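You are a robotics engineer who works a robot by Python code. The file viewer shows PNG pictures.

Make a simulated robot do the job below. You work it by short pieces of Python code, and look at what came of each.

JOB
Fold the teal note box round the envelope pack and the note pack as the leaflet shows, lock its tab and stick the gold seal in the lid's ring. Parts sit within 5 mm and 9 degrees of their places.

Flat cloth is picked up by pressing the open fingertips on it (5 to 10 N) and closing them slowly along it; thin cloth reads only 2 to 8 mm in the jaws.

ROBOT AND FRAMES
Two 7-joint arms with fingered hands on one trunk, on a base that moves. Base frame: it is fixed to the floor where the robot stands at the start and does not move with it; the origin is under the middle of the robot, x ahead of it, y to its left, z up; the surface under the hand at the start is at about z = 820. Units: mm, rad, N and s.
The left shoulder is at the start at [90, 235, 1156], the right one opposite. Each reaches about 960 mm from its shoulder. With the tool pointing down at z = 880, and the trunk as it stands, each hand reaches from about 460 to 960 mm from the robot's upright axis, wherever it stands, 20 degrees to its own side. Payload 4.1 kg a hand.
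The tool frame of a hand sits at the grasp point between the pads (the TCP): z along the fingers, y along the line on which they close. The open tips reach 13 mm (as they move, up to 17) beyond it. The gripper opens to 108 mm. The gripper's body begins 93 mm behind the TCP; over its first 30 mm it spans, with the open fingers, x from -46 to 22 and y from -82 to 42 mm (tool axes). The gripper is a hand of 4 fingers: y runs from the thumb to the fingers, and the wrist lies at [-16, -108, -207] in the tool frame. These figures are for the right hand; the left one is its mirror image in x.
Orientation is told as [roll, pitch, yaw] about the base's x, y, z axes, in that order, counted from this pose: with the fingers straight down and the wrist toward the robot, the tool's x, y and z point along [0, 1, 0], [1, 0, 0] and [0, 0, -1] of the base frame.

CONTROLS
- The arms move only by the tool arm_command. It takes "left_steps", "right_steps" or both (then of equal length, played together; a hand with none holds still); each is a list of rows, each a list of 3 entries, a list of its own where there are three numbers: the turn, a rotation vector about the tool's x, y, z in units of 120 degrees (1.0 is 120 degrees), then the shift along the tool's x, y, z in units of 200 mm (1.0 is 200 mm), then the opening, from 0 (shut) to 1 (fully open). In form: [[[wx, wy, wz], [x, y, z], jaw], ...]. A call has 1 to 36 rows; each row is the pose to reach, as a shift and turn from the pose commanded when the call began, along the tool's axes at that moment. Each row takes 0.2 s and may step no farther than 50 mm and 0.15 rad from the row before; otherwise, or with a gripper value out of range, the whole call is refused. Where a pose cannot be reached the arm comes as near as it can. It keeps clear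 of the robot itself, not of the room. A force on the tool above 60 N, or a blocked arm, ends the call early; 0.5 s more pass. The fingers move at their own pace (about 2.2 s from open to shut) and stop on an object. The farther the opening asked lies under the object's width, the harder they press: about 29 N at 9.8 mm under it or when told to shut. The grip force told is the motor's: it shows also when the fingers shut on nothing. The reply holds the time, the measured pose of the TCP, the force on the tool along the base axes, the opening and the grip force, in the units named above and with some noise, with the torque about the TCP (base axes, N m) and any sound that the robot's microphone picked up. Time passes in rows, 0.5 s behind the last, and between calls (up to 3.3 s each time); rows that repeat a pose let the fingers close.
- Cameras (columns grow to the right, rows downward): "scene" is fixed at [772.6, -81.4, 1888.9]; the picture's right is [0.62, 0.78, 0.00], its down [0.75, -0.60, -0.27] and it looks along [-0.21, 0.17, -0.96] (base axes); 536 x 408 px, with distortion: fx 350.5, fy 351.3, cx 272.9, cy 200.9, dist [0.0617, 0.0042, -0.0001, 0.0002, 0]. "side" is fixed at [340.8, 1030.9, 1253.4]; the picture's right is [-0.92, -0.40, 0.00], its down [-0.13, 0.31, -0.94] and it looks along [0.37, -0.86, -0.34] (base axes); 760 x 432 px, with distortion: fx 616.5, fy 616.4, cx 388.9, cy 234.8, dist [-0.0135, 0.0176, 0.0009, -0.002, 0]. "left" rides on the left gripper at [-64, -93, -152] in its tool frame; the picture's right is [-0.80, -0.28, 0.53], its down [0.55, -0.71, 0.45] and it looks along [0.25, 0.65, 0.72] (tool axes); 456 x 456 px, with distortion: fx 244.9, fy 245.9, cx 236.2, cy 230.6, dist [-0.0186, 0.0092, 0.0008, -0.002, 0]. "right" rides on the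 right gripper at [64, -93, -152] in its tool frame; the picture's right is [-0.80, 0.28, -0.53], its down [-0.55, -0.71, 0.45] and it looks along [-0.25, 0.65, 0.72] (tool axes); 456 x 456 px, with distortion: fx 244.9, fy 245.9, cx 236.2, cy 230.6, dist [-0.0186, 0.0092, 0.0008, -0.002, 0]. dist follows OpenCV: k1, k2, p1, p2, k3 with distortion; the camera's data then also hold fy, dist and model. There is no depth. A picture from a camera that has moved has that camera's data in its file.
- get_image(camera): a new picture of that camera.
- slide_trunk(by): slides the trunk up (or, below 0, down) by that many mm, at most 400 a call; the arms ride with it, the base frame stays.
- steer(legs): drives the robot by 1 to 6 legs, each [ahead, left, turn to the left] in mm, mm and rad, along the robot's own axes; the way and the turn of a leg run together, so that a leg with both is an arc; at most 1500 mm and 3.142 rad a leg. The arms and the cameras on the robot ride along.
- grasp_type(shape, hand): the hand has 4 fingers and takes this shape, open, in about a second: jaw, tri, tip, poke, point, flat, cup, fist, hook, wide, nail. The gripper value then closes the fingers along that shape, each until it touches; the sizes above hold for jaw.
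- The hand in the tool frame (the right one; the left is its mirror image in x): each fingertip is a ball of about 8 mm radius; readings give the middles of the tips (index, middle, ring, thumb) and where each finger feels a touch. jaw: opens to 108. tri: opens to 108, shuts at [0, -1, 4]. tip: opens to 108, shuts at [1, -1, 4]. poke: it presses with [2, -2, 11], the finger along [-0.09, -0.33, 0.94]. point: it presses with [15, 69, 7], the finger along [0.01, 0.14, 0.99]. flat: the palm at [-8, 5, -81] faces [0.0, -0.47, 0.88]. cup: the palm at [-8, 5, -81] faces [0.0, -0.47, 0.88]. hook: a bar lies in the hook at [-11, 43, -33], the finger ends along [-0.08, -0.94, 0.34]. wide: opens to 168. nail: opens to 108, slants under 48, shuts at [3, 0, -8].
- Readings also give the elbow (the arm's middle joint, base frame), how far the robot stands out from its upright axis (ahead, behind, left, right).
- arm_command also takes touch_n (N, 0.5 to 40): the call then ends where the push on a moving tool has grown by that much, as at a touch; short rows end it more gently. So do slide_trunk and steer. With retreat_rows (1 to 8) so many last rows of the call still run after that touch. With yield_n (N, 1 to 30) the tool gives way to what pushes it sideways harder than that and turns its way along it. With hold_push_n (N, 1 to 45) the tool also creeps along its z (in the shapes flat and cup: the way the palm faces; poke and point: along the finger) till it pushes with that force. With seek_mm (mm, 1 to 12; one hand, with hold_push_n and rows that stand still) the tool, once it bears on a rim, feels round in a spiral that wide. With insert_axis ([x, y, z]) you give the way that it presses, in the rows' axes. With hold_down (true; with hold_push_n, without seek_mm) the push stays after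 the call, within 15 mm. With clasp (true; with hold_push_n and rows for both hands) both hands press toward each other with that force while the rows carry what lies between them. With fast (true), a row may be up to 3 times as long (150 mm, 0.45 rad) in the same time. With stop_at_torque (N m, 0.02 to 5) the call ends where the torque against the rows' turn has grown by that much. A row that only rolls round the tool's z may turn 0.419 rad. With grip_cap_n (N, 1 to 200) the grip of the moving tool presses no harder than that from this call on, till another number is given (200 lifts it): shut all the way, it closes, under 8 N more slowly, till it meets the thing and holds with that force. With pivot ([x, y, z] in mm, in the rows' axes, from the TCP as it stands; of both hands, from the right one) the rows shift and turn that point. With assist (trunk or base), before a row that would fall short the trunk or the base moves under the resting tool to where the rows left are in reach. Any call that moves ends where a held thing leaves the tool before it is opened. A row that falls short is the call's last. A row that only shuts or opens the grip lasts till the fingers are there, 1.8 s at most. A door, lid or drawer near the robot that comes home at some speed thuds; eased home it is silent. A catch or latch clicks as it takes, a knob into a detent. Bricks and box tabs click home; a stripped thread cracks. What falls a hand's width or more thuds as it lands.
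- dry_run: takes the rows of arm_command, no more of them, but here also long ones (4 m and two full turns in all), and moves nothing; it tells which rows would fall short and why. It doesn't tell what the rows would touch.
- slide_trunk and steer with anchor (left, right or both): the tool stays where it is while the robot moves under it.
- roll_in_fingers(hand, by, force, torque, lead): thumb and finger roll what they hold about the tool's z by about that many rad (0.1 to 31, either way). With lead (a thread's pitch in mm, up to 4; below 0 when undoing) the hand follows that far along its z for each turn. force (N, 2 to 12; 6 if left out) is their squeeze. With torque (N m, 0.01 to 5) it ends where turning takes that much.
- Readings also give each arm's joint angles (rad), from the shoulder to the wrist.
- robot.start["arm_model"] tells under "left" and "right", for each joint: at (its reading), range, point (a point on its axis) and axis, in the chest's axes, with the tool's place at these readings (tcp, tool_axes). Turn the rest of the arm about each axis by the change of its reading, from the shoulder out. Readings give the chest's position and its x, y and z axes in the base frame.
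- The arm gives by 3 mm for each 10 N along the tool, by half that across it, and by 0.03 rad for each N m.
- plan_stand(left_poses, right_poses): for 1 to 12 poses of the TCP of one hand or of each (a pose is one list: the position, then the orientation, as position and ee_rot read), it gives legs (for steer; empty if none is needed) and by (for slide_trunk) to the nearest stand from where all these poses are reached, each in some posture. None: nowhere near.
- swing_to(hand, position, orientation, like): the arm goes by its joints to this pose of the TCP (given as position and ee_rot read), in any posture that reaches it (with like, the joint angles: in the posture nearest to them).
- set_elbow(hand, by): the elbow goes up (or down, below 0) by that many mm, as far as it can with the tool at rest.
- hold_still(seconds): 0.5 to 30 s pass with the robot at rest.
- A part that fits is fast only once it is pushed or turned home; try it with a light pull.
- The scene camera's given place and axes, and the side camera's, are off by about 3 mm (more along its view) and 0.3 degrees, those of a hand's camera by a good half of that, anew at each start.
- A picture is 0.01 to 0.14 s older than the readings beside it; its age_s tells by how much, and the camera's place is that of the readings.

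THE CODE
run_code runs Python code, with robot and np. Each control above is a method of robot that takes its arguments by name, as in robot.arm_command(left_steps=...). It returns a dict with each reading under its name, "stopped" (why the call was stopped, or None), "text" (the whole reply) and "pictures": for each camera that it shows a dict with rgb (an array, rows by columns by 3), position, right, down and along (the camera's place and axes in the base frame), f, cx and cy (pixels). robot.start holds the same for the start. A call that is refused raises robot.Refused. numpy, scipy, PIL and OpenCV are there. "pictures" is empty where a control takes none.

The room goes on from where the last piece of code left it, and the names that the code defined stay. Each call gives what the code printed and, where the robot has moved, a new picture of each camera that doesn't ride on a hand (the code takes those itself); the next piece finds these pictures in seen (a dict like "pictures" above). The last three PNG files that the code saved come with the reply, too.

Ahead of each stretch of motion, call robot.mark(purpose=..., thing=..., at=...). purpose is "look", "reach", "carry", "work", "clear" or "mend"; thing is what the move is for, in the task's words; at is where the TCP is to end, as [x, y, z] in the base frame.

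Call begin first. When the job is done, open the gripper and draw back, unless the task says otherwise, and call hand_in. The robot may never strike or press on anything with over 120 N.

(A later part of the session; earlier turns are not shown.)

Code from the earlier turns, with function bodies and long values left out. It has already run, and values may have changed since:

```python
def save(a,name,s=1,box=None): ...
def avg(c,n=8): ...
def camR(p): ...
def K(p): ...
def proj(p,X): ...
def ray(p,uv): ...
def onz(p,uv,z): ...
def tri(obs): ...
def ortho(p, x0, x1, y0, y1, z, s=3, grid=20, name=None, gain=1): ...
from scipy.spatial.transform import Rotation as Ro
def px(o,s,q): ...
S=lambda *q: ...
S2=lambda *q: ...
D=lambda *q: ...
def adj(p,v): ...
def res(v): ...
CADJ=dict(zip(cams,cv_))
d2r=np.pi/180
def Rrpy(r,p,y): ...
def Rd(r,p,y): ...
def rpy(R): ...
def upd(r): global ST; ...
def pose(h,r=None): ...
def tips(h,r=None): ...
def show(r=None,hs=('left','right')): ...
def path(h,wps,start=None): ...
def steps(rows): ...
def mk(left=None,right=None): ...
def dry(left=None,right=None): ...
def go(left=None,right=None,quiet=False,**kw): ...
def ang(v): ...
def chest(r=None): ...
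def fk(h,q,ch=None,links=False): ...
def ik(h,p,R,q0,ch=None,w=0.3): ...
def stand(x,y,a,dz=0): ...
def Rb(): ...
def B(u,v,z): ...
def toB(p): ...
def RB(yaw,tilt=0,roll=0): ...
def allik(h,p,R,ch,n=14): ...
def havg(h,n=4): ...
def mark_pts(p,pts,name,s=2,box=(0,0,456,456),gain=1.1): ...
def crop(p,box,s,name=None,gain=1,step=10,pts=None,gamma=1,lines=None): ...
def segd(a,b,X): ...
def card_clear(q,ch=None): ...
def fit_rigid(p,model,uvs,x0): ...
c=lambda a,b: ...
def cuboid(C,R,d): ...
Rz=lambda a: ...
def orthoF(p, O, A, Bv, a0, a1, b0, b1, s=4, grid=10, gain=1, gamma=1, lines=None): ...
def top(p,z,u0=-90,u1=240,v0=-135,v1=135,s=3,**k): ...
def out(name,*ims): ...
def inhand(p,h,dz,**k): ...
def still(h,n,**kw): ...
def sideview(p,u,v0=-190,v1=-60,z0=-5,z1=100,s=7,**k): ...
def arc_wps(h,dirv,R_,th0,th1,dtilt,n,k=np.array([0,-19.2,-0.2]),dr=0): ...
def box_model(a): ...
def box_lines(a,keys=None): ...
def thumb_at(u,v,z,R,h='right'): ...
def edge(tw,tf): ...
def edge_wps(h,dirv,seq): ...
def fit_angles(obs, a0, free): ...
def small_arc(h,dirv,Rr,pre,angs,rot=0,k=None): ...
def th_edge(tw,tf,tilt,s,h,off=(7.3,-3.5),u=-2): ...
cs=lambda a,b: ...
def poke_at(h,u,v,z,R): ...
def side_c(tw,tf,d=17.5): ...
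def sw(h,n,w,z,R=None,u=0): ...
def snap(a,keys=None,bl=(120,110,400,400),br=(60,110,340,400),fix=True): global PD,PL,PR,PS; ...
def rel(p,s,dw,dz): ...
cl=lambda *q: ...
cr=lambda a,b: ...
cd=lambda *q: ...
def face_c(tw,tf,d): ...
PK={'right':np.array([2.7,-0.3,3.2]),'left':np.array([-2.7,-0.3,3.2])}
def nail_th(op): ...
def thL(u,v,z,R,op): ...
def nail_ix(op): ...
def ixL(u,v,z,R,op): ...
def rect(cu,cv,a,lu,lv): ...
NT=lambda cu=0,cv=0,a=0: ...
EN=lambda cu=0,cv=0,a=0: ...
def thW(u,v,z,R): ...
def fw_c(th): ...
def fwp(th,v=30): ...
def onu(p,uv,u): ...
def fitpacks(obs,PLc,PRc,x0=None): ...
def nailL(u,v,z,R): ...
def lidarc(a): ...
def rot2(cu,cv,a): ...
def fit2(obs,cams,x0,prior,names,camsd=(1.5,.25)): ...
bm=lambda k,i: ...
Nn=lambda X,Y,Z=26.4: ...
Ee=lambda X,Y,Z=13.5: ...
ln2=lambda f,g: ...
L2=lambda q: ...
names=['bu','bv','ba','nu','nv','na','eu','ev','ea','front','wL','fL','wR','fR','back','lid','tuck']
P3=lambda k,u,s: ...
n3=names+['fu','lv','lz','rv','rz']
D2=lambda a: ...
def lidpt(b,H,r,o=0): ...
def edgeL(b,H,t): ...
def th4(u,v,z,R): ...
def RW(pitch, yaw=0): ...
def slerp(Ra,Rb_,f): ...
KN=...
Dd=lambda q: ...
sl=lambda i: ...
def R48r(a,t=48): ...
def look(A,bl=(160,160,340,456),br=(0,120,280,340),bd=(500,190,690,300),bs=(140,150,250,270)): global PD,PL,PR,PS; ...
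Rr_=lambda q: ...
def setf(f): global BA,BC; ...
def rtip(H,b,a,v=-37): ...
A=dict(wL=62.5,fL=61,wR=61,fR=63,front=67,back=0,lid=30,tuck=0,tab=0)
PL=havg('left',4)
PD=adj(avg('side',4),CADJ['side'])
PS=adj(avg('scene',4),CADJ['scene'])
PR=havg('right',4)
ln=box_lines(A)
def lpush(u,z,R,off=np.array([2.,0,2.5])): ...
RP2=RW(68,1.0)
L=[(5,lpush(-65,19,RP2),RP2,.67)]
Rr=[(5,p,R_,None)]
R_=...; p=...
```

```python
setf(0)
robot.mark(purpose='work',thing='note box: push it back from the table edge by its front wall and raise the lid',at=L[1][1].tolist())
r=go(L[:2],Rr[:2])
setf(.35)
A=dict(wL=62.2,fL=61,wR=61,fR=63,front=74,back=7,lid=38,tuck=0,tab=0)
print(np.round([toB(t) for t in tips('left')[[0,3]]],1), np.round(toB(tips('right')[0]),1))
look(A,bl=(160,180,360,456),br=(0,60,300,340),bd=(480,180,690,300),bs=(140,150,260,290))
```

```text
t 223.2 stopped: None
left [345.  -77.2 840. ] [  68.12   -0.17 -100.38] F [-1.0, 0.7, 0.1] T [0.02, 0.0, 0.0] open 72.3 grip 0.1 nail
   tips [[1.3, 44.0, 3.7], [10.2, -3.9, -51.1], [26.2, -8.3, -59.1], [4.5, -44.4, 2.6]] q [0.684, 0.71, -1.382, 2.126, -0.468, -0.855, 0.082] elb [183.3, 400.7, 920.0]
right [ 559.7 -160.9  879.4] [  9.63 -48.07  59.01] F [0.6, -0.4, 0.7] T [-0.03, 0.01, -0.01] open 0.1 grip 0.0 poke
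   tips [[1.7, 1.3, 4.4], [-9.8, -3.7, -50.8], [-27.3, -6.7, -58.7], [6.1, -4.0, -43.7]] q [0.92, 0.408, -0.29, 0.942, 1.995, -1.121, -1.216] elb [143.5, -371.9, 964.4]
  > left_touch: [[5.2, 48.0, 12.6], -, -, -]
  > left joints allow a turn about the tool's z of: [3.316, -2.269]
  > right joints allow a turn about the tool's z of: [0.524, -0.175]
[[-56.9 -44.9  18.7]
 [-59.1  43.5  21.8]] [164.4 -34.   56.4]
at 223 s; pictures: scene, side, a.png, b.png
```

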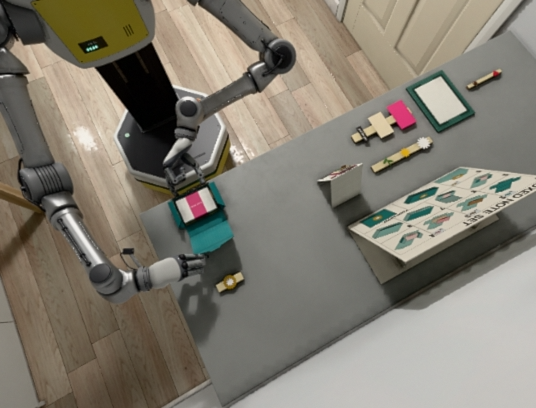

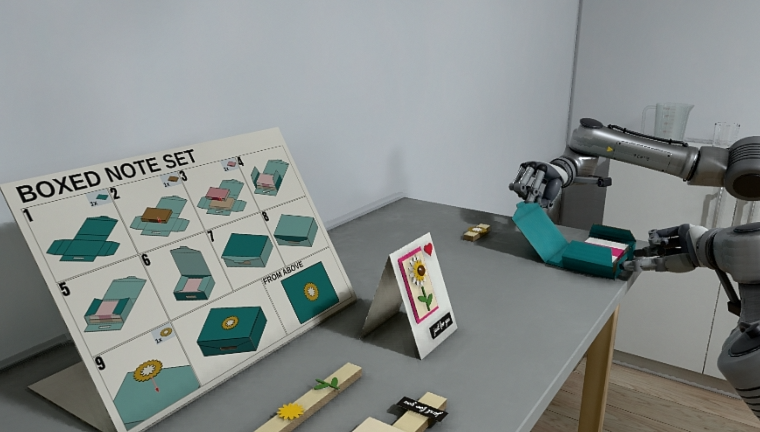

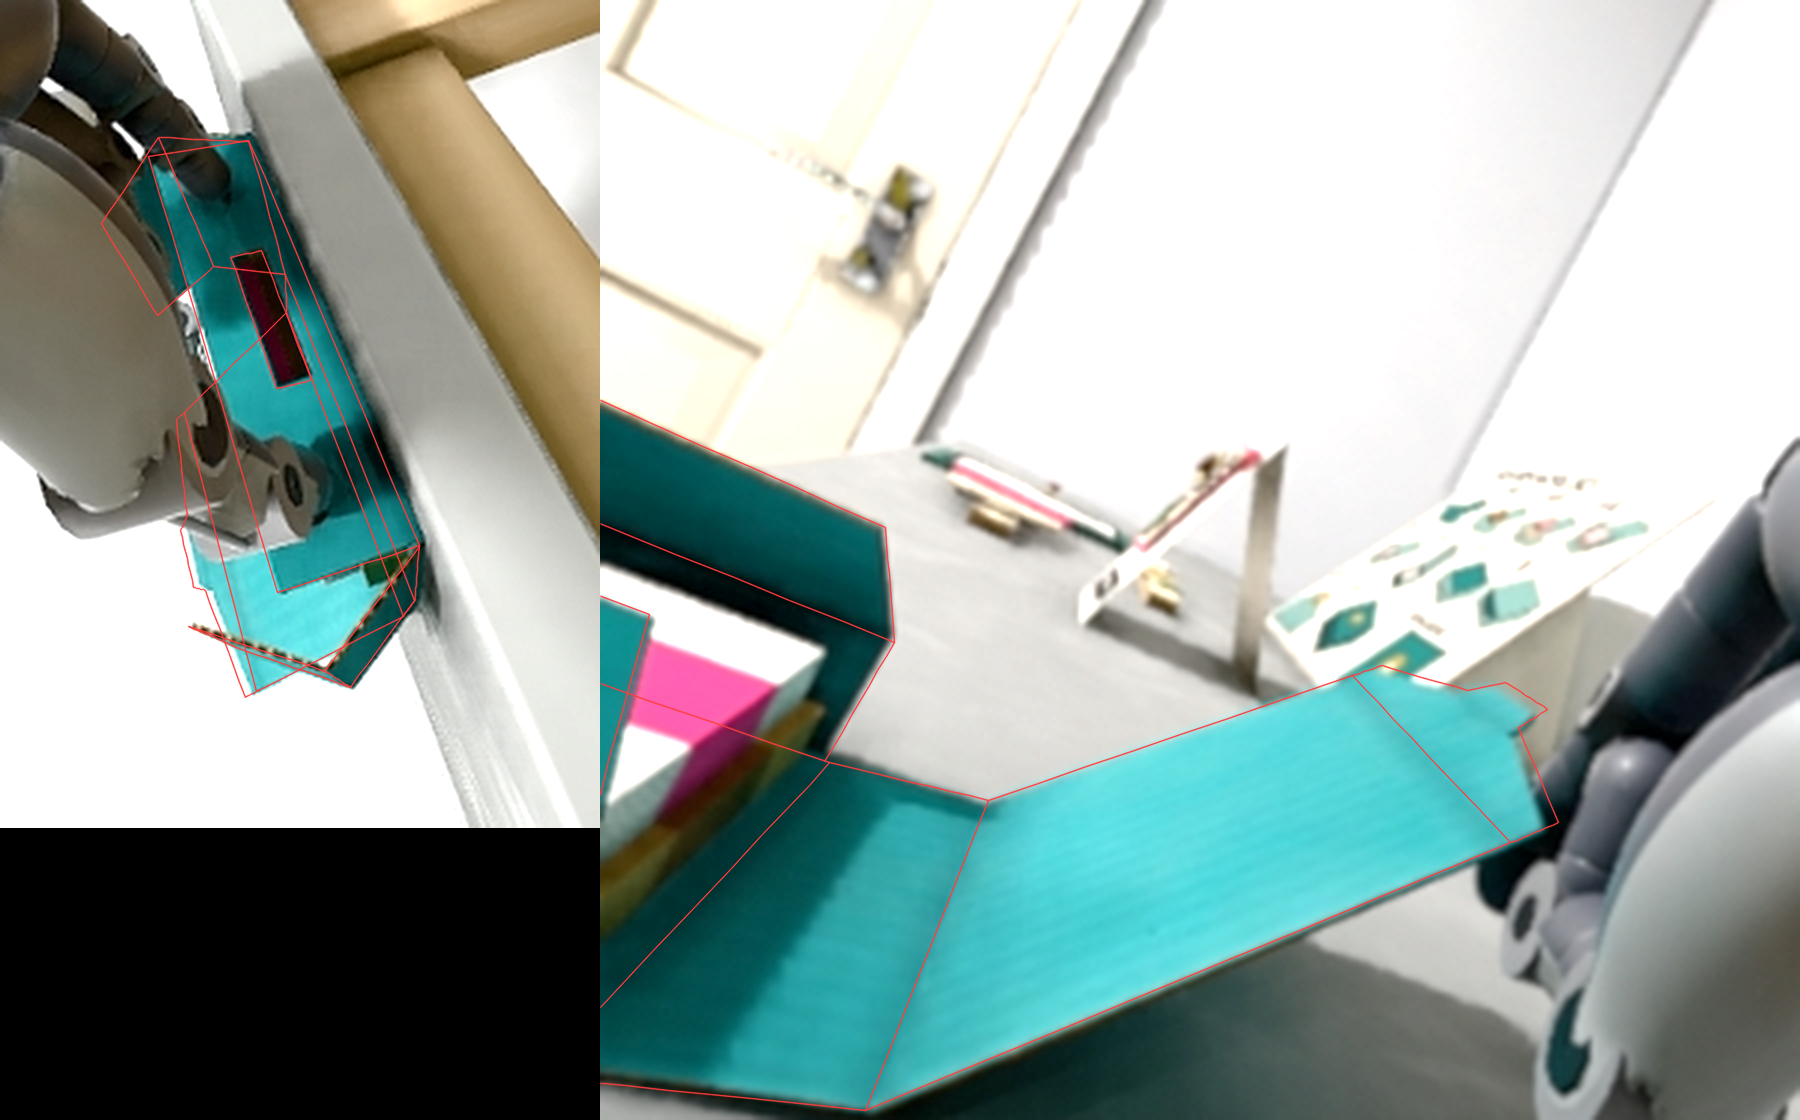

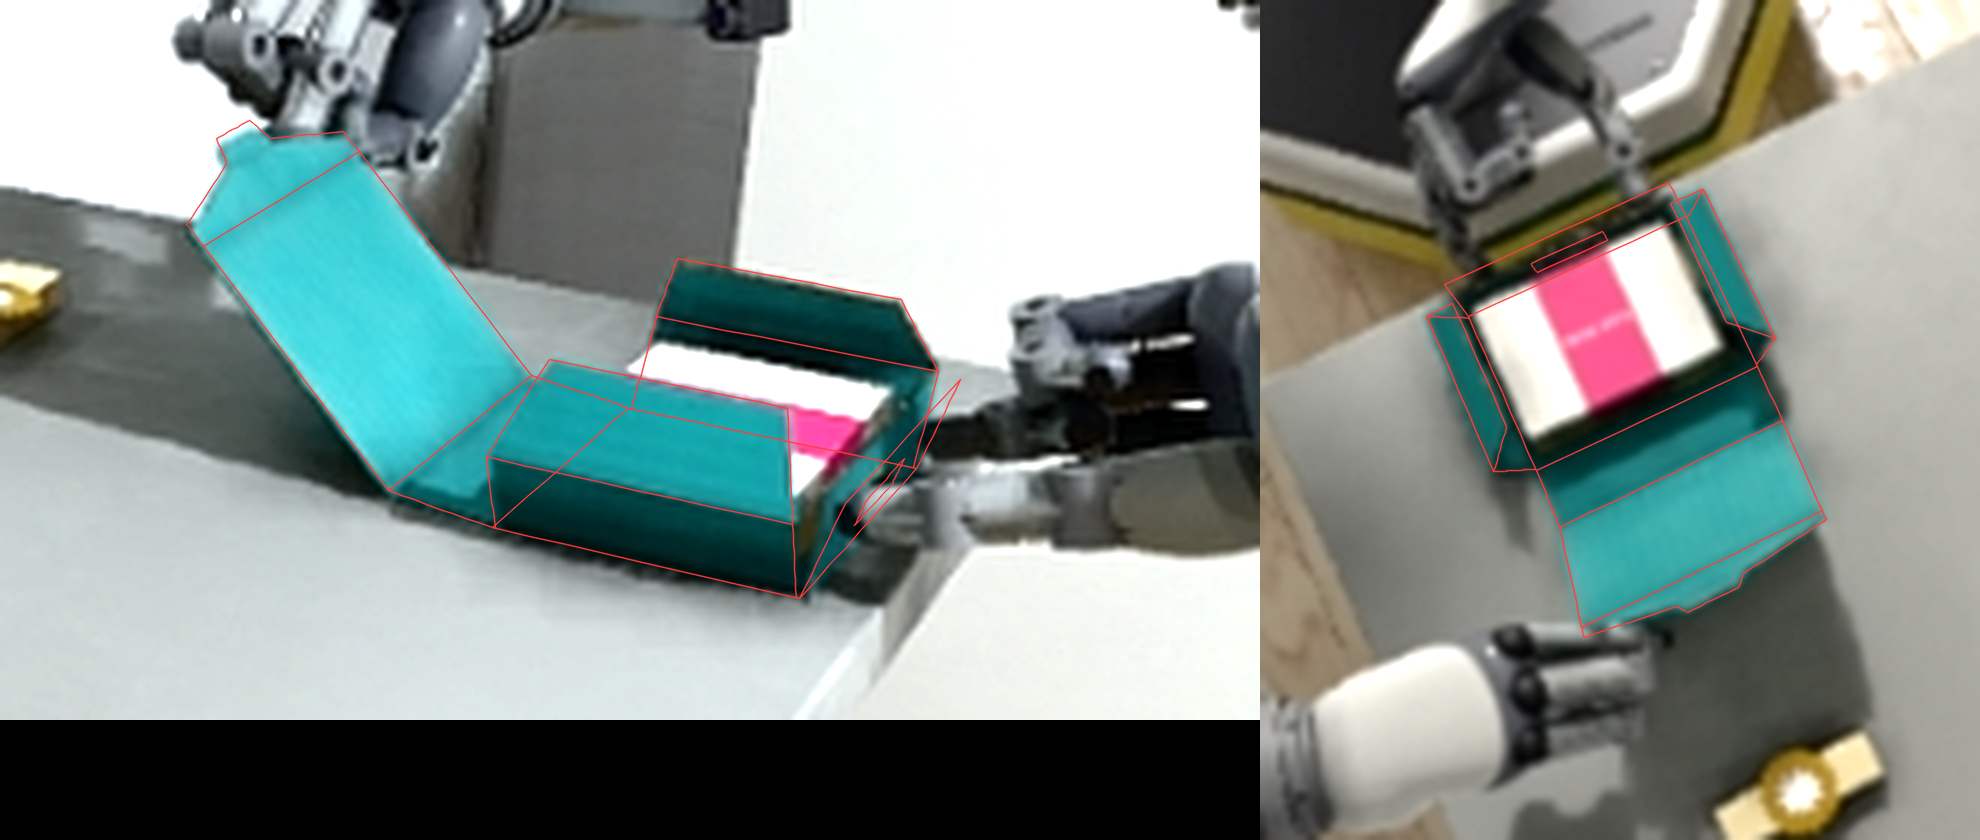

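```python
L2=L[2:]; R2=Rr[2:]
setf(1)
for n,H,b,a in [(3,90,36,2),(3,100,44,0)]:
    p,R_=rtip(H,b,a); R2.append((n,p,R_,None)); print(np.round(toB(p+R_@PK['right']),1))
robot.mark(purpose='work',thing='note box: push it back to its place; raise the back wall and the lid',at=R2[-1][1].tolist())
r=go(L2,R2)
A=dict(wL=62.2,fL=61,wR=61,fR=63,front=76,back=44,lid=56,tuck=0,tab=0)
print(np.round([toB(t) for t in tips('left')[[0,3]]],1), np.round(toB(tips('right')[0]),1))
look(A,bl=(140,180,360,456),br=(0,60,300,400),bd=(480,160,690,300),bs=(140,150,260,290))
```

```text
[ 82.8 -37.   98.3]
[ 64.6 -37.  100.8]
t 226.4 stopped: None
left [374.6 -80.6 840.2] [ 67.78  -0.17 -99.06] F [-0.9, 0.4, 0.6] T [0.0, -0.03, -0.04] open 72.8 grip 0.0 nail
   tips [[1.3, 44.0, 3.7], [10.2, -3.9, -51.1], [26.2, -8.3, -59.1], [4.5, -44.4, 2.6]] q [0.723, 0.7, -1.363, 2.058, -0.431, -0.827, 0.103] elb [194.5, 392.0, 930.2]
right [ 494.5 -144.5  923. ] [ -0.17 -48.36  80.16] F [0.0, -0.2, 0.4] T [-0.01, 0.02, 0.0] open 0.1 grip 0.2 poke
   tips [[2.8, -2.4, 1.9], [-9.8, -3.7, -50.8], [-27.3, -6.7, -58.7], [6.1, -4.0, -43.7]] q [0.871, 0.478, -0.309, 1.189, 2.061, -1.265, -1.197] elb [124.5, -395.9, 958.6]
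  > left_touch: [[6.1, 46.9, 11.3], -, -, -]
  > right_touch: [[10.4, -3.0, 3.3], -, -, -]
  > left joints allow a turn about the tool's z of: [3.316, -2.094]
  > right joints allow a turn about the tool's z of: [0.873, -0.873]
[[-57.4 -42.5  18.8]
 [-59.1  45.9  21.9]] [ 64.3 -40.2  98.6]
at 226 s; pictures: scene, side, a.png, b.png
```

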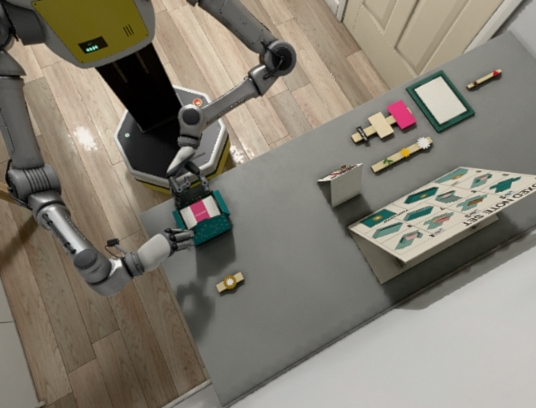

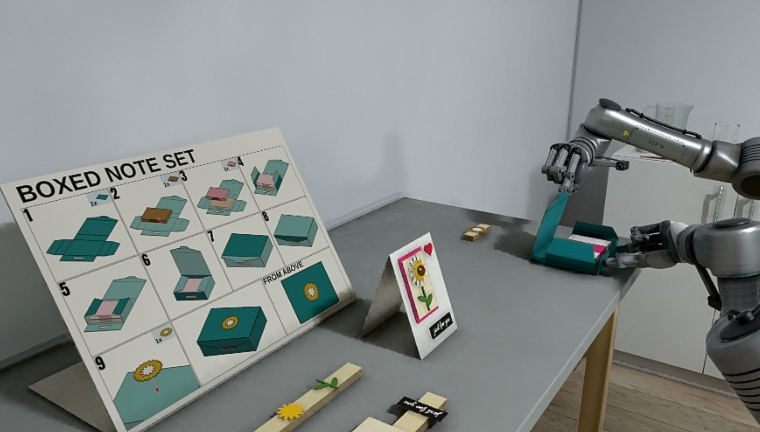

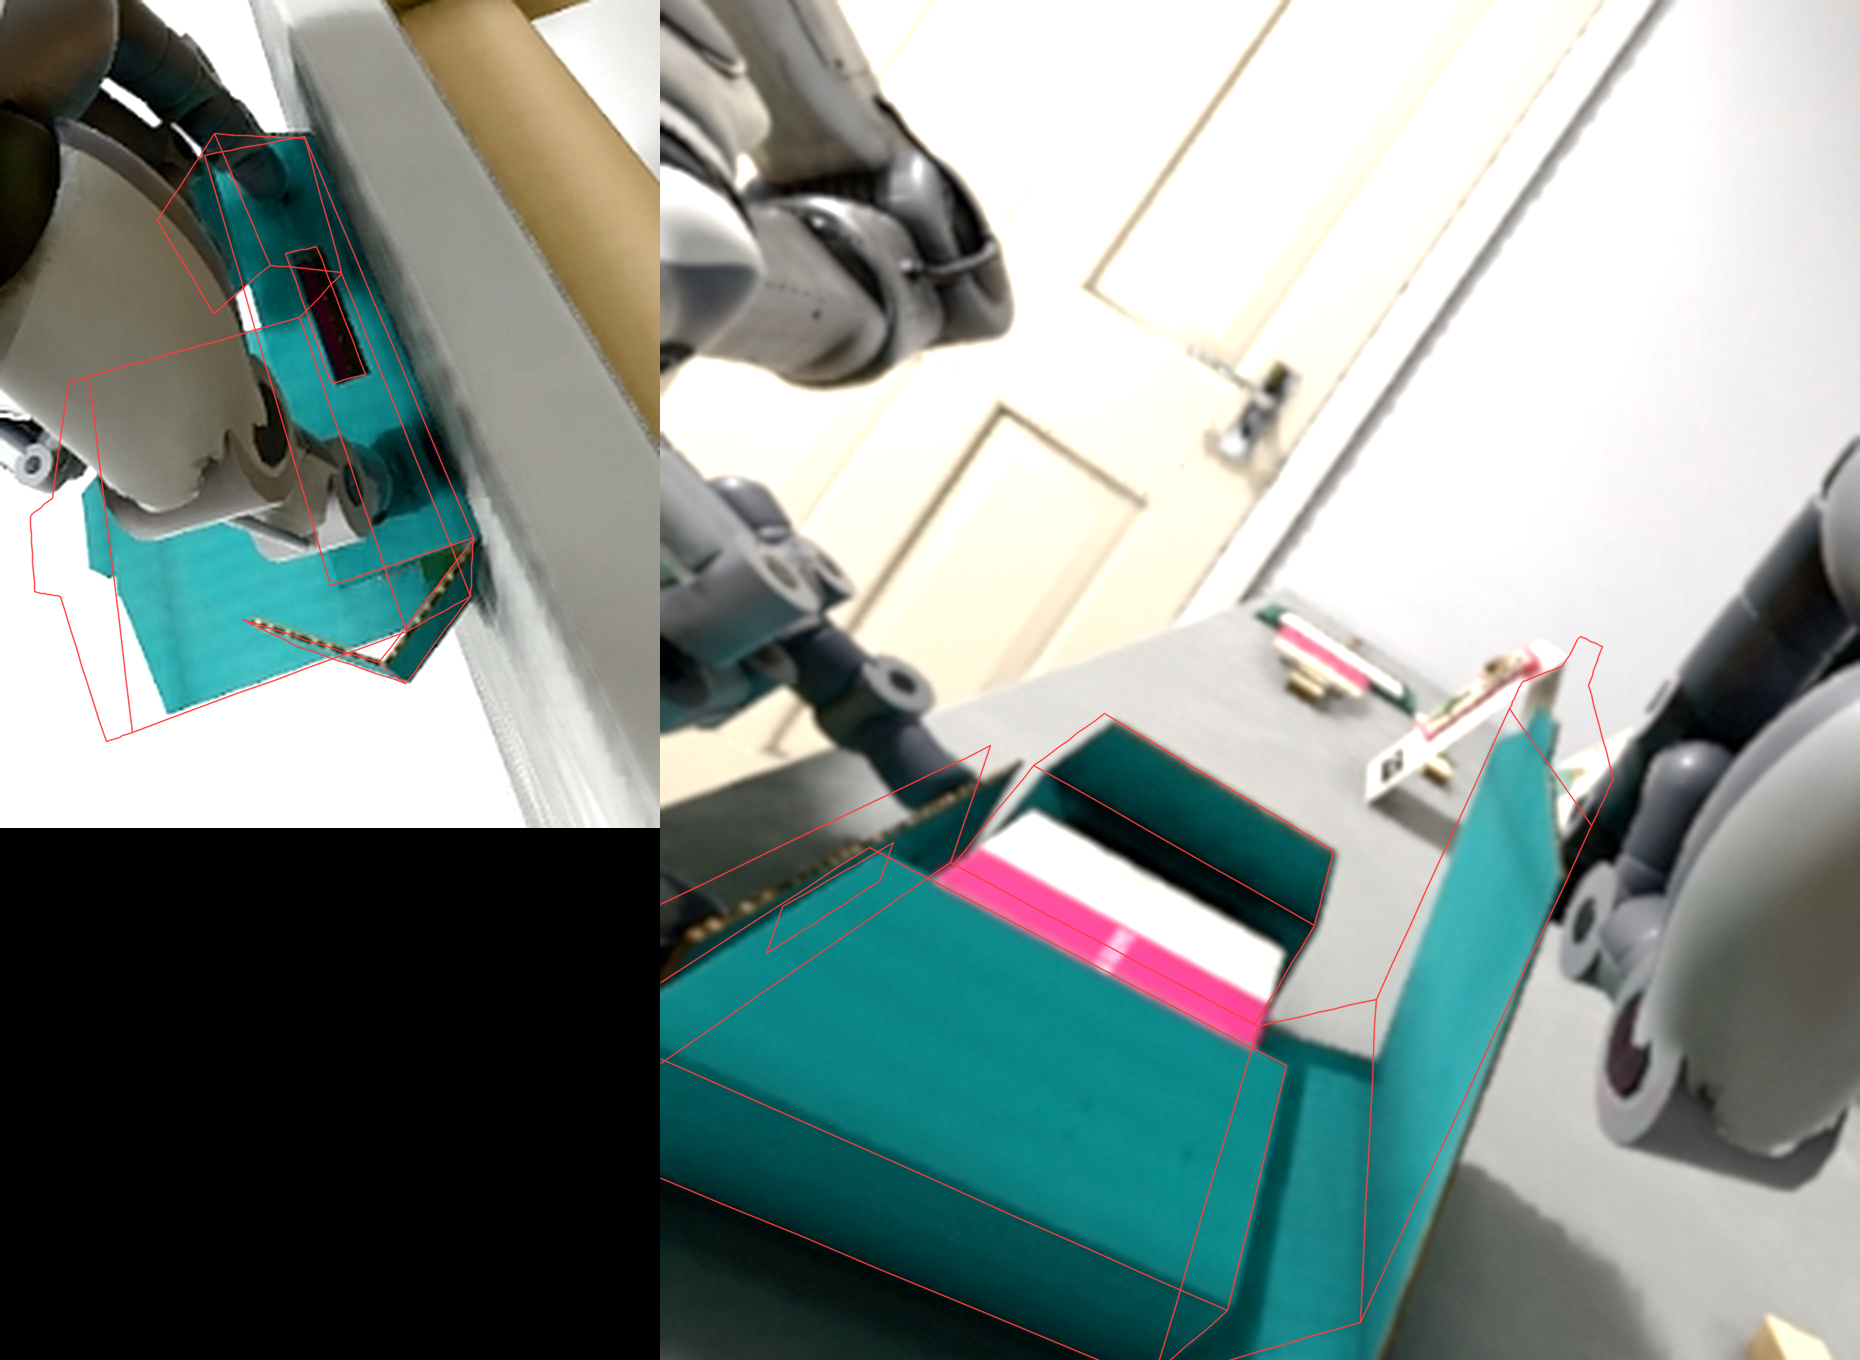

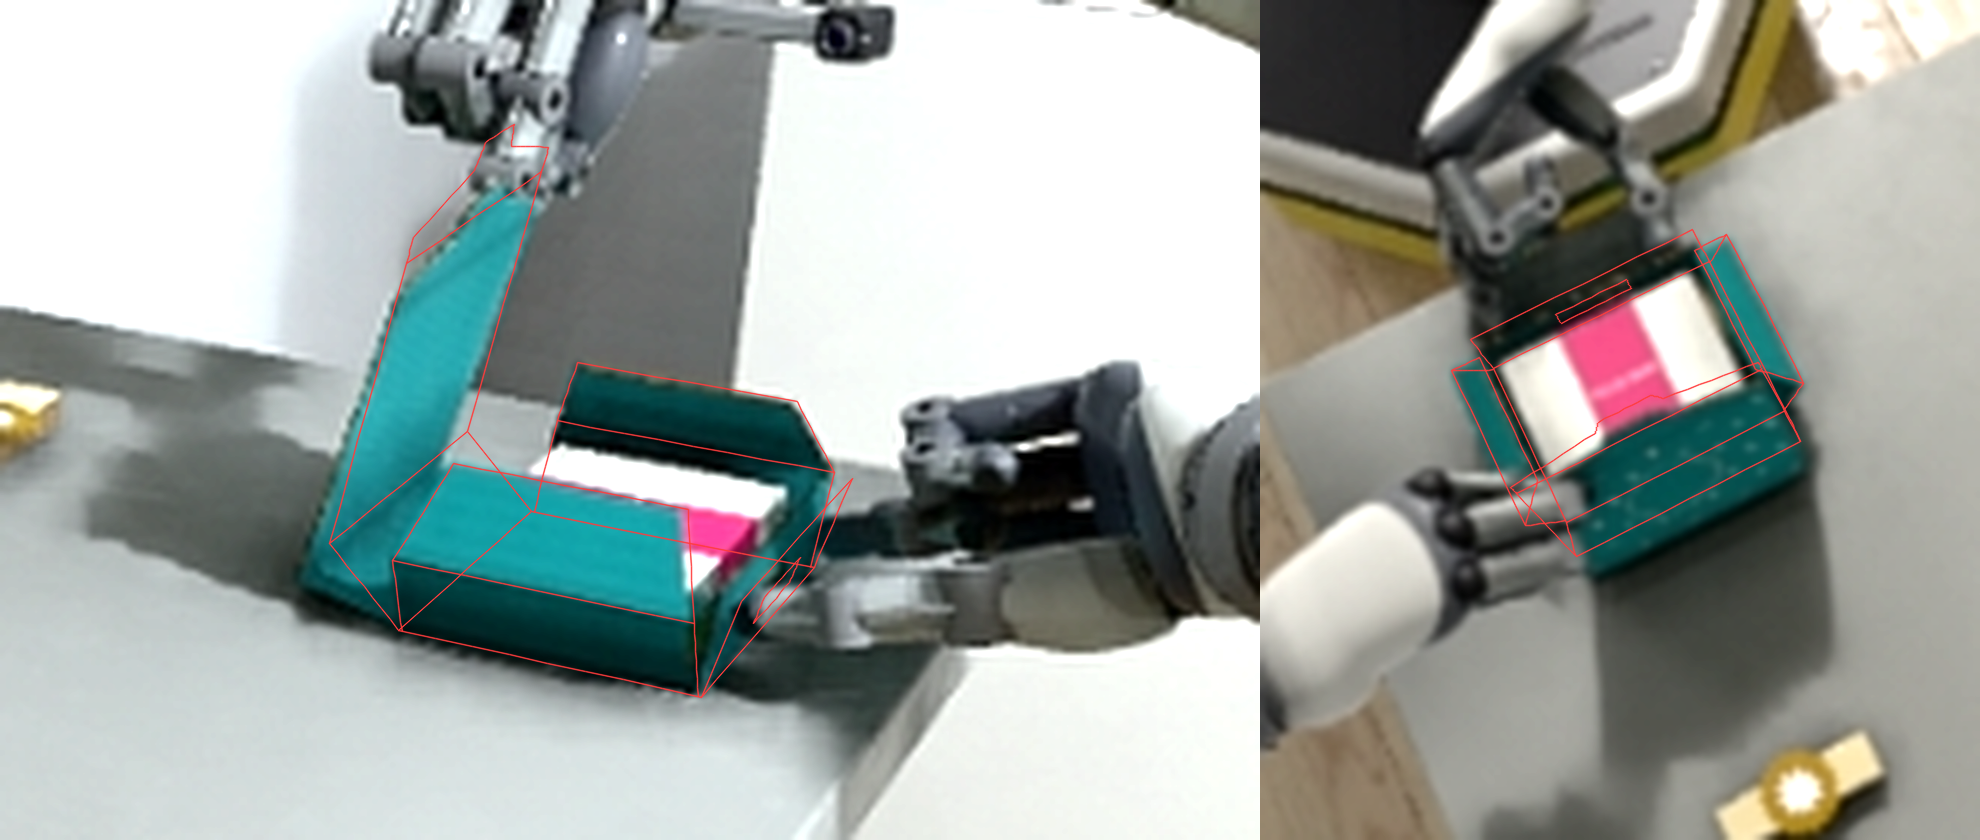

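```python
A=dict(wL=62.2,fL=61,wR=61,fR=63,front=78,back=10,lid=92,tuck=0,tab=0); ln=box_lines(A)
out('a.png',crop(PR,(100,160,300,440),5,None,1.7,10,gamma=.85),crop(PR,(100,160,300,440),5,None,1.7,10,gamma=.85,lines=ln))
out('b.png',crop(PD,(520,170,630,285),8,None,1.9,10),crop(PD,(520,170,630,285),8,None,1.9,10,lines=ln))
out('c.png',crop(PL,(150,320,310,430),6,None,1.6,10,gamma=.85),crop(PL,(150,320,310,430),6,None,1.6,10,gamma=.85,lines=ln))
p,R_=pose('right'); print(toB(p+R_@np.array([10.4,-3,3.3])))
print(names,n3)
```

```text
[ 56.74 -39.58  97.24]
['bu', 'bv', 'ba', 'nu', 'nv', 'na', 'eu', 'ev', 'ea', 'front', 'wL', 'fL', 'wR', 'fR', 'back', 'lid', 'tuck'] ['bu', 'bv', 'ba', 'nu', 'nv', 'na', 'eu', 'ev', 'ea', 'front', 'wL', 'fL', 'wR', 'fR', 'back', 'lid', 'tuck', 'fu', 'lv', 'lz', 'rv', 'rz']
at 226 s; pictures: a.png, b.png, c.png
```

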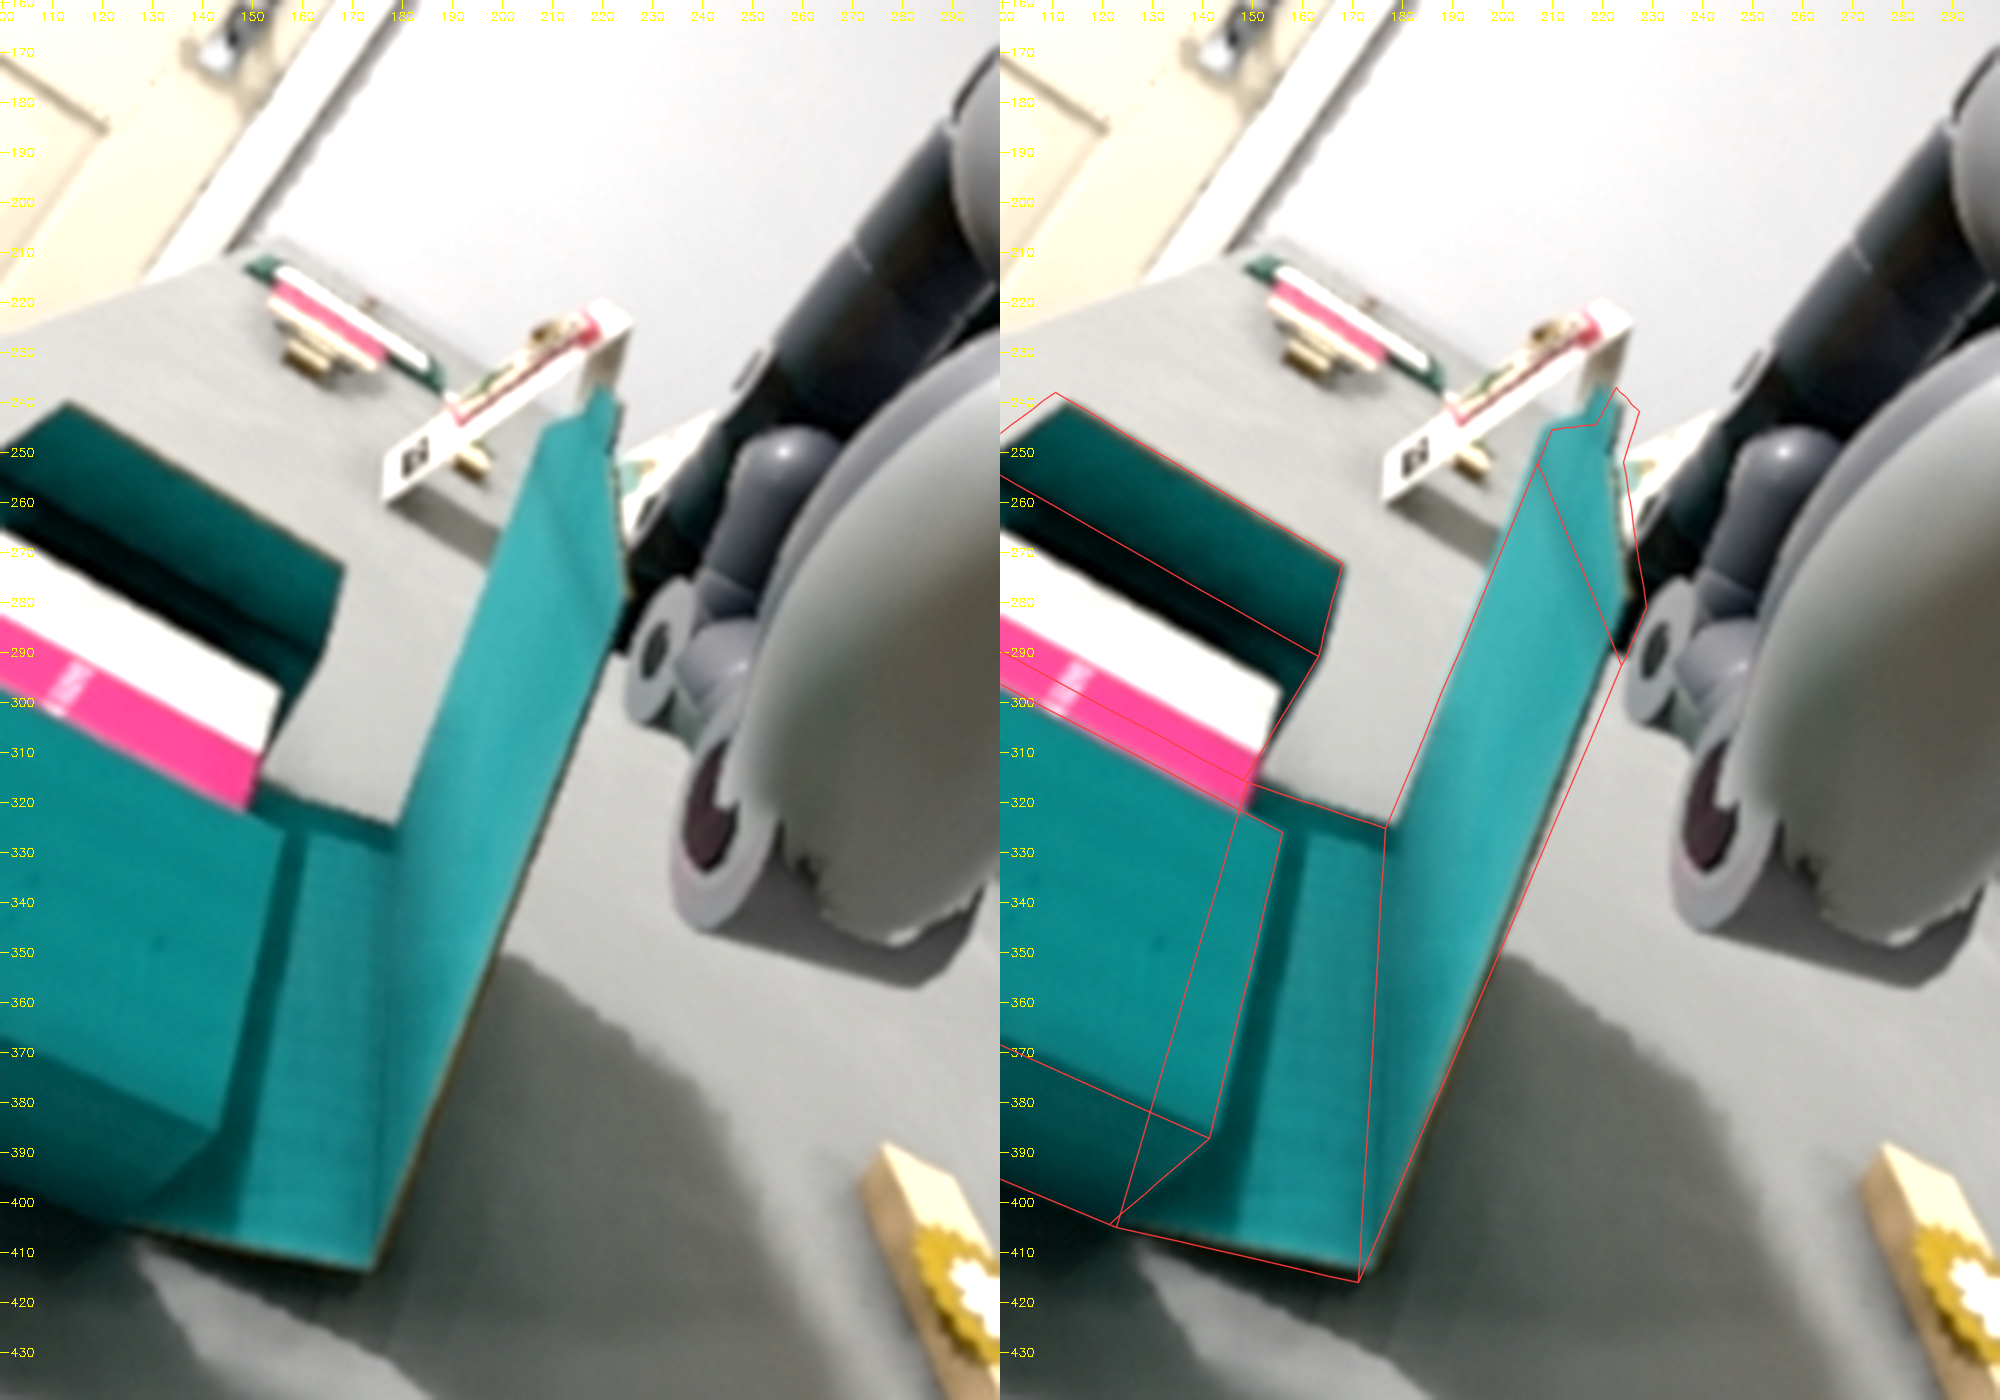

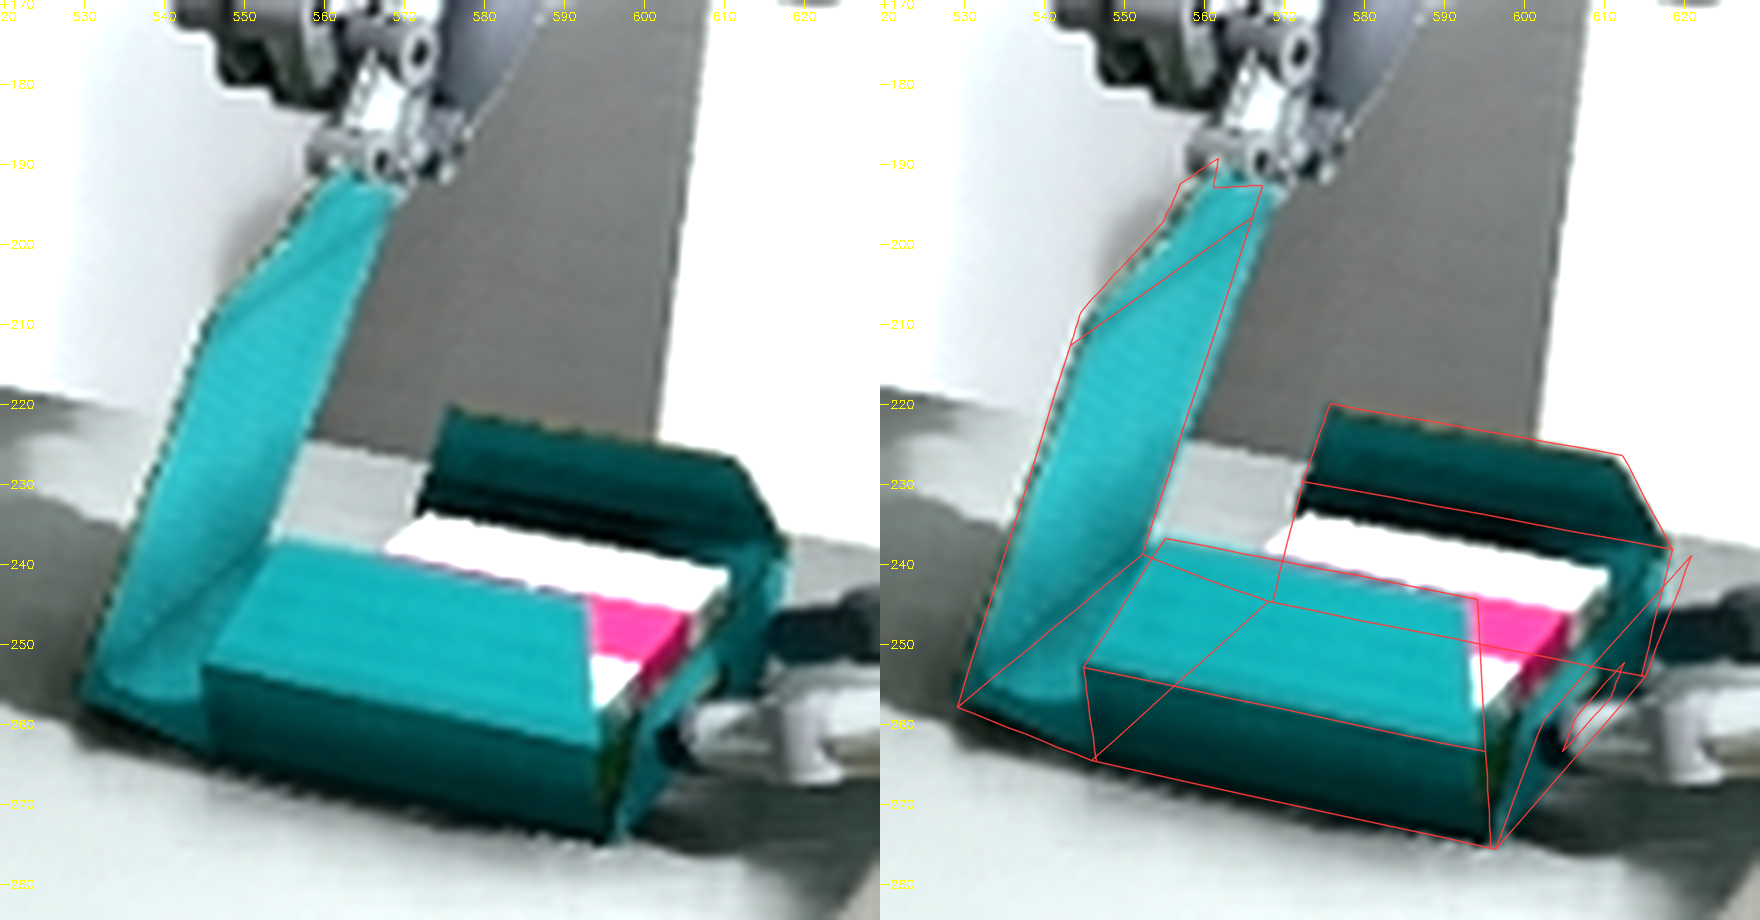

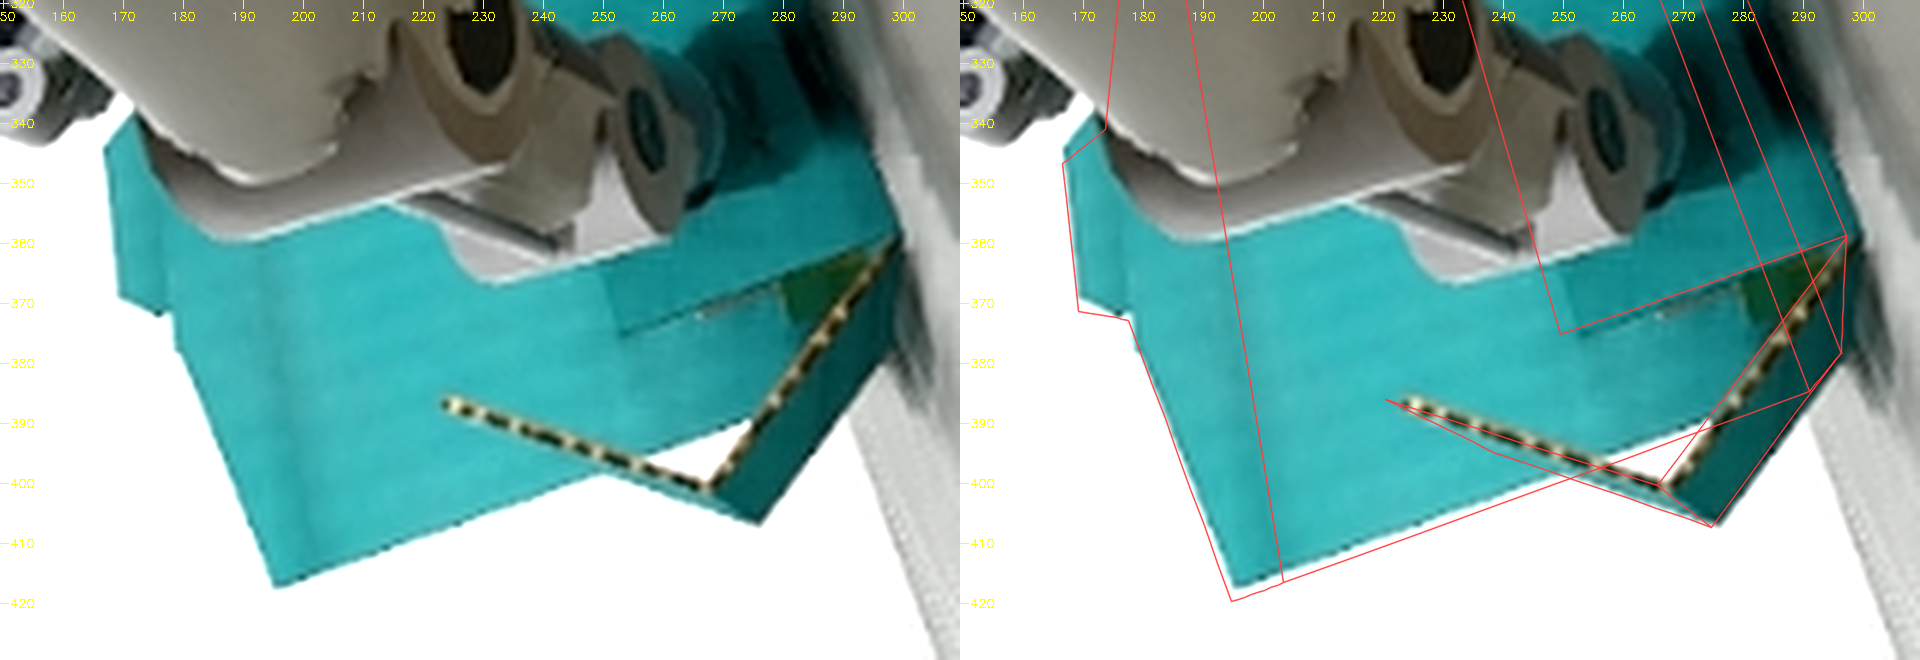

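```python
def RG(g,t=48,a=0): return Ro.from_rotvec(Rb()@np.array([0,1.,0])*g*d2r).as_matrix()@R48r(a,t)
print(KN if 'KN' in globals() else None)
for g in (0,15):
    R_=RG(g); print(g,{k:np.round((R_@(np.array(v)-PK['right']))@Rb()) .tolist() for k,v in (KN.items() if isinstance(KN,dict) else enumerate(KN))})
def rp(n,u,z,g,v=-37,t=48,a=0): R_=RG(g,t,a); return (n,poke_at('right',u,v,z,R_),R_,None)
R3=[rp(3,82,56,9),rp(3,89,21,15),rp(3,84,29,14),rp(3,76,39,11)]
dry(None,R3)
```

```text
{'thIP': array([  6.7 , -24.77, -33.51]), 'thMCP': array([  6.7 , -49.45, -58.51]), 'thtip': array([  6.7 ,  -6.  , -46.12]), 'DIP': array([  2.7 ,   4.28, -14.32]), 'PIP': array([  2.7 ,  13.03, -39.89]), 'midPIP': array([-11.3 ,  31.84, -35.88])}
0 {'thIP': [-4.0, -44.0, 6.0], 'thMCP': [-4.0, -79.0, 5.0], 'thtip': [-4.0, -40.0, 29.0], 'DIP': [0.0, -10.0, 15.0], 'PIP': [0.0, -23.0, 39.0], 'midPIP': [14.0, -8.0, 50.0]}
15 {'thIP': [-2.0, -44.0, 7.0], 'thMCP': [-3.0, -79.0, 6.0], 'thtip': [4.0, -40.0, 29.0], 'DIP': [4.0, -10.0, 15.0], 'PIP': [10.0, -23.0, 37.0], 'midPIP': [26.0, -8.0, 45.0]}
{'right_steps': (12, array([18.63,  0.06]))}
every row is in reach
right fingertips at the last pose, as now bent (base frame): [[502.0, -146.0, 861.0], [513.0, -189.0, 892.0], [529.0, -200.0, 892.0], [498.0, -181.0, 890.0]]
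at 226 s; pictures: scene, side
```

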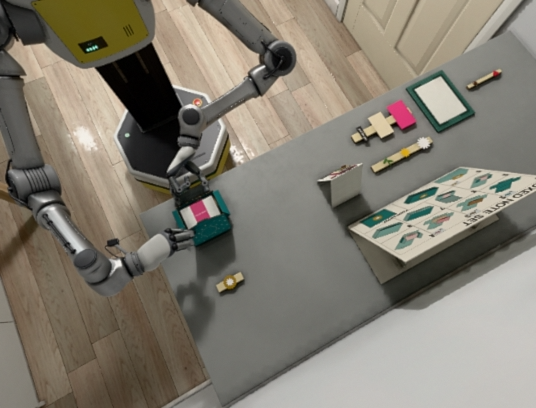

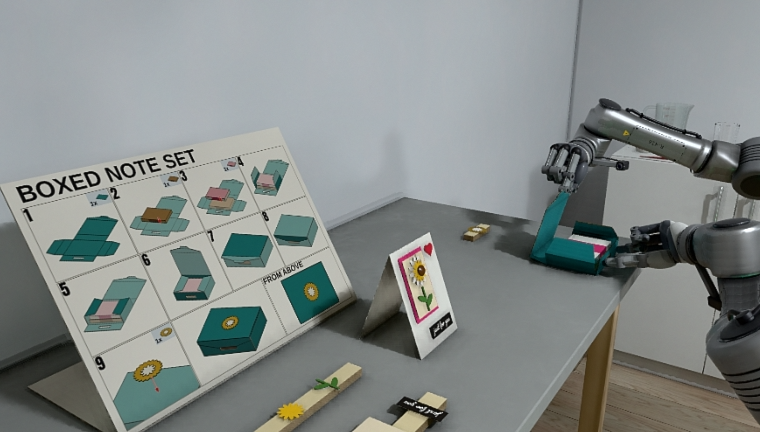

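```python
robot.mark(purpose='work',thing='back wall of the note box: fold it up',at=R3[-1][1].tolist())
r=go(None,R3)
A=dict(wL=62.2,fL=61,wR=61,fR=63,front=80,back=38,lid=64,tuck=0,tab=0)
print(np.round([toB(t) for t in tips('left')[[0,3]]],1), np.round(toB(tips('right')[0]),1))
look(A,bl=(140,180,360,456),br=(0,60,300,400),bd=(480,160,690,300),bs=(140,150,260,290))
```

```text
t 229.4 stopped: None
right [ 506.3 -147.2  862.3] [ 16.1  -46.47  67.55] F [1.6, -0.9, -1.0] T [0.01, 0.0, 0.0] open 0.1 grip 0.1 poke
   tips [[2.6, -0.5, 2.8], [-9.8, -3.7, -50.8], [-27.3, -6.7, -58.7], [6.5, -3.2, -44.6]] q [0.922, 0.361, -0.223, 0.873, 1.969, -1.401, -1.208] elb [145.1, -357.3, 961.2]
  > left_touch: [[5.7, 47.7, 12.3], -, -, -]
  > right_touch: [[8.6, -0.5, 5.2], -, -, -]
  > right joints allow a turn about the tool's z of: [3.491, -0.175]
[[-57.6 -42.4  18.7]
 [-59.1  46.   21.9]] [ 76.2 -38.8  39.3]
at 229 s; pictures: scene, side, a.png, b.png
```

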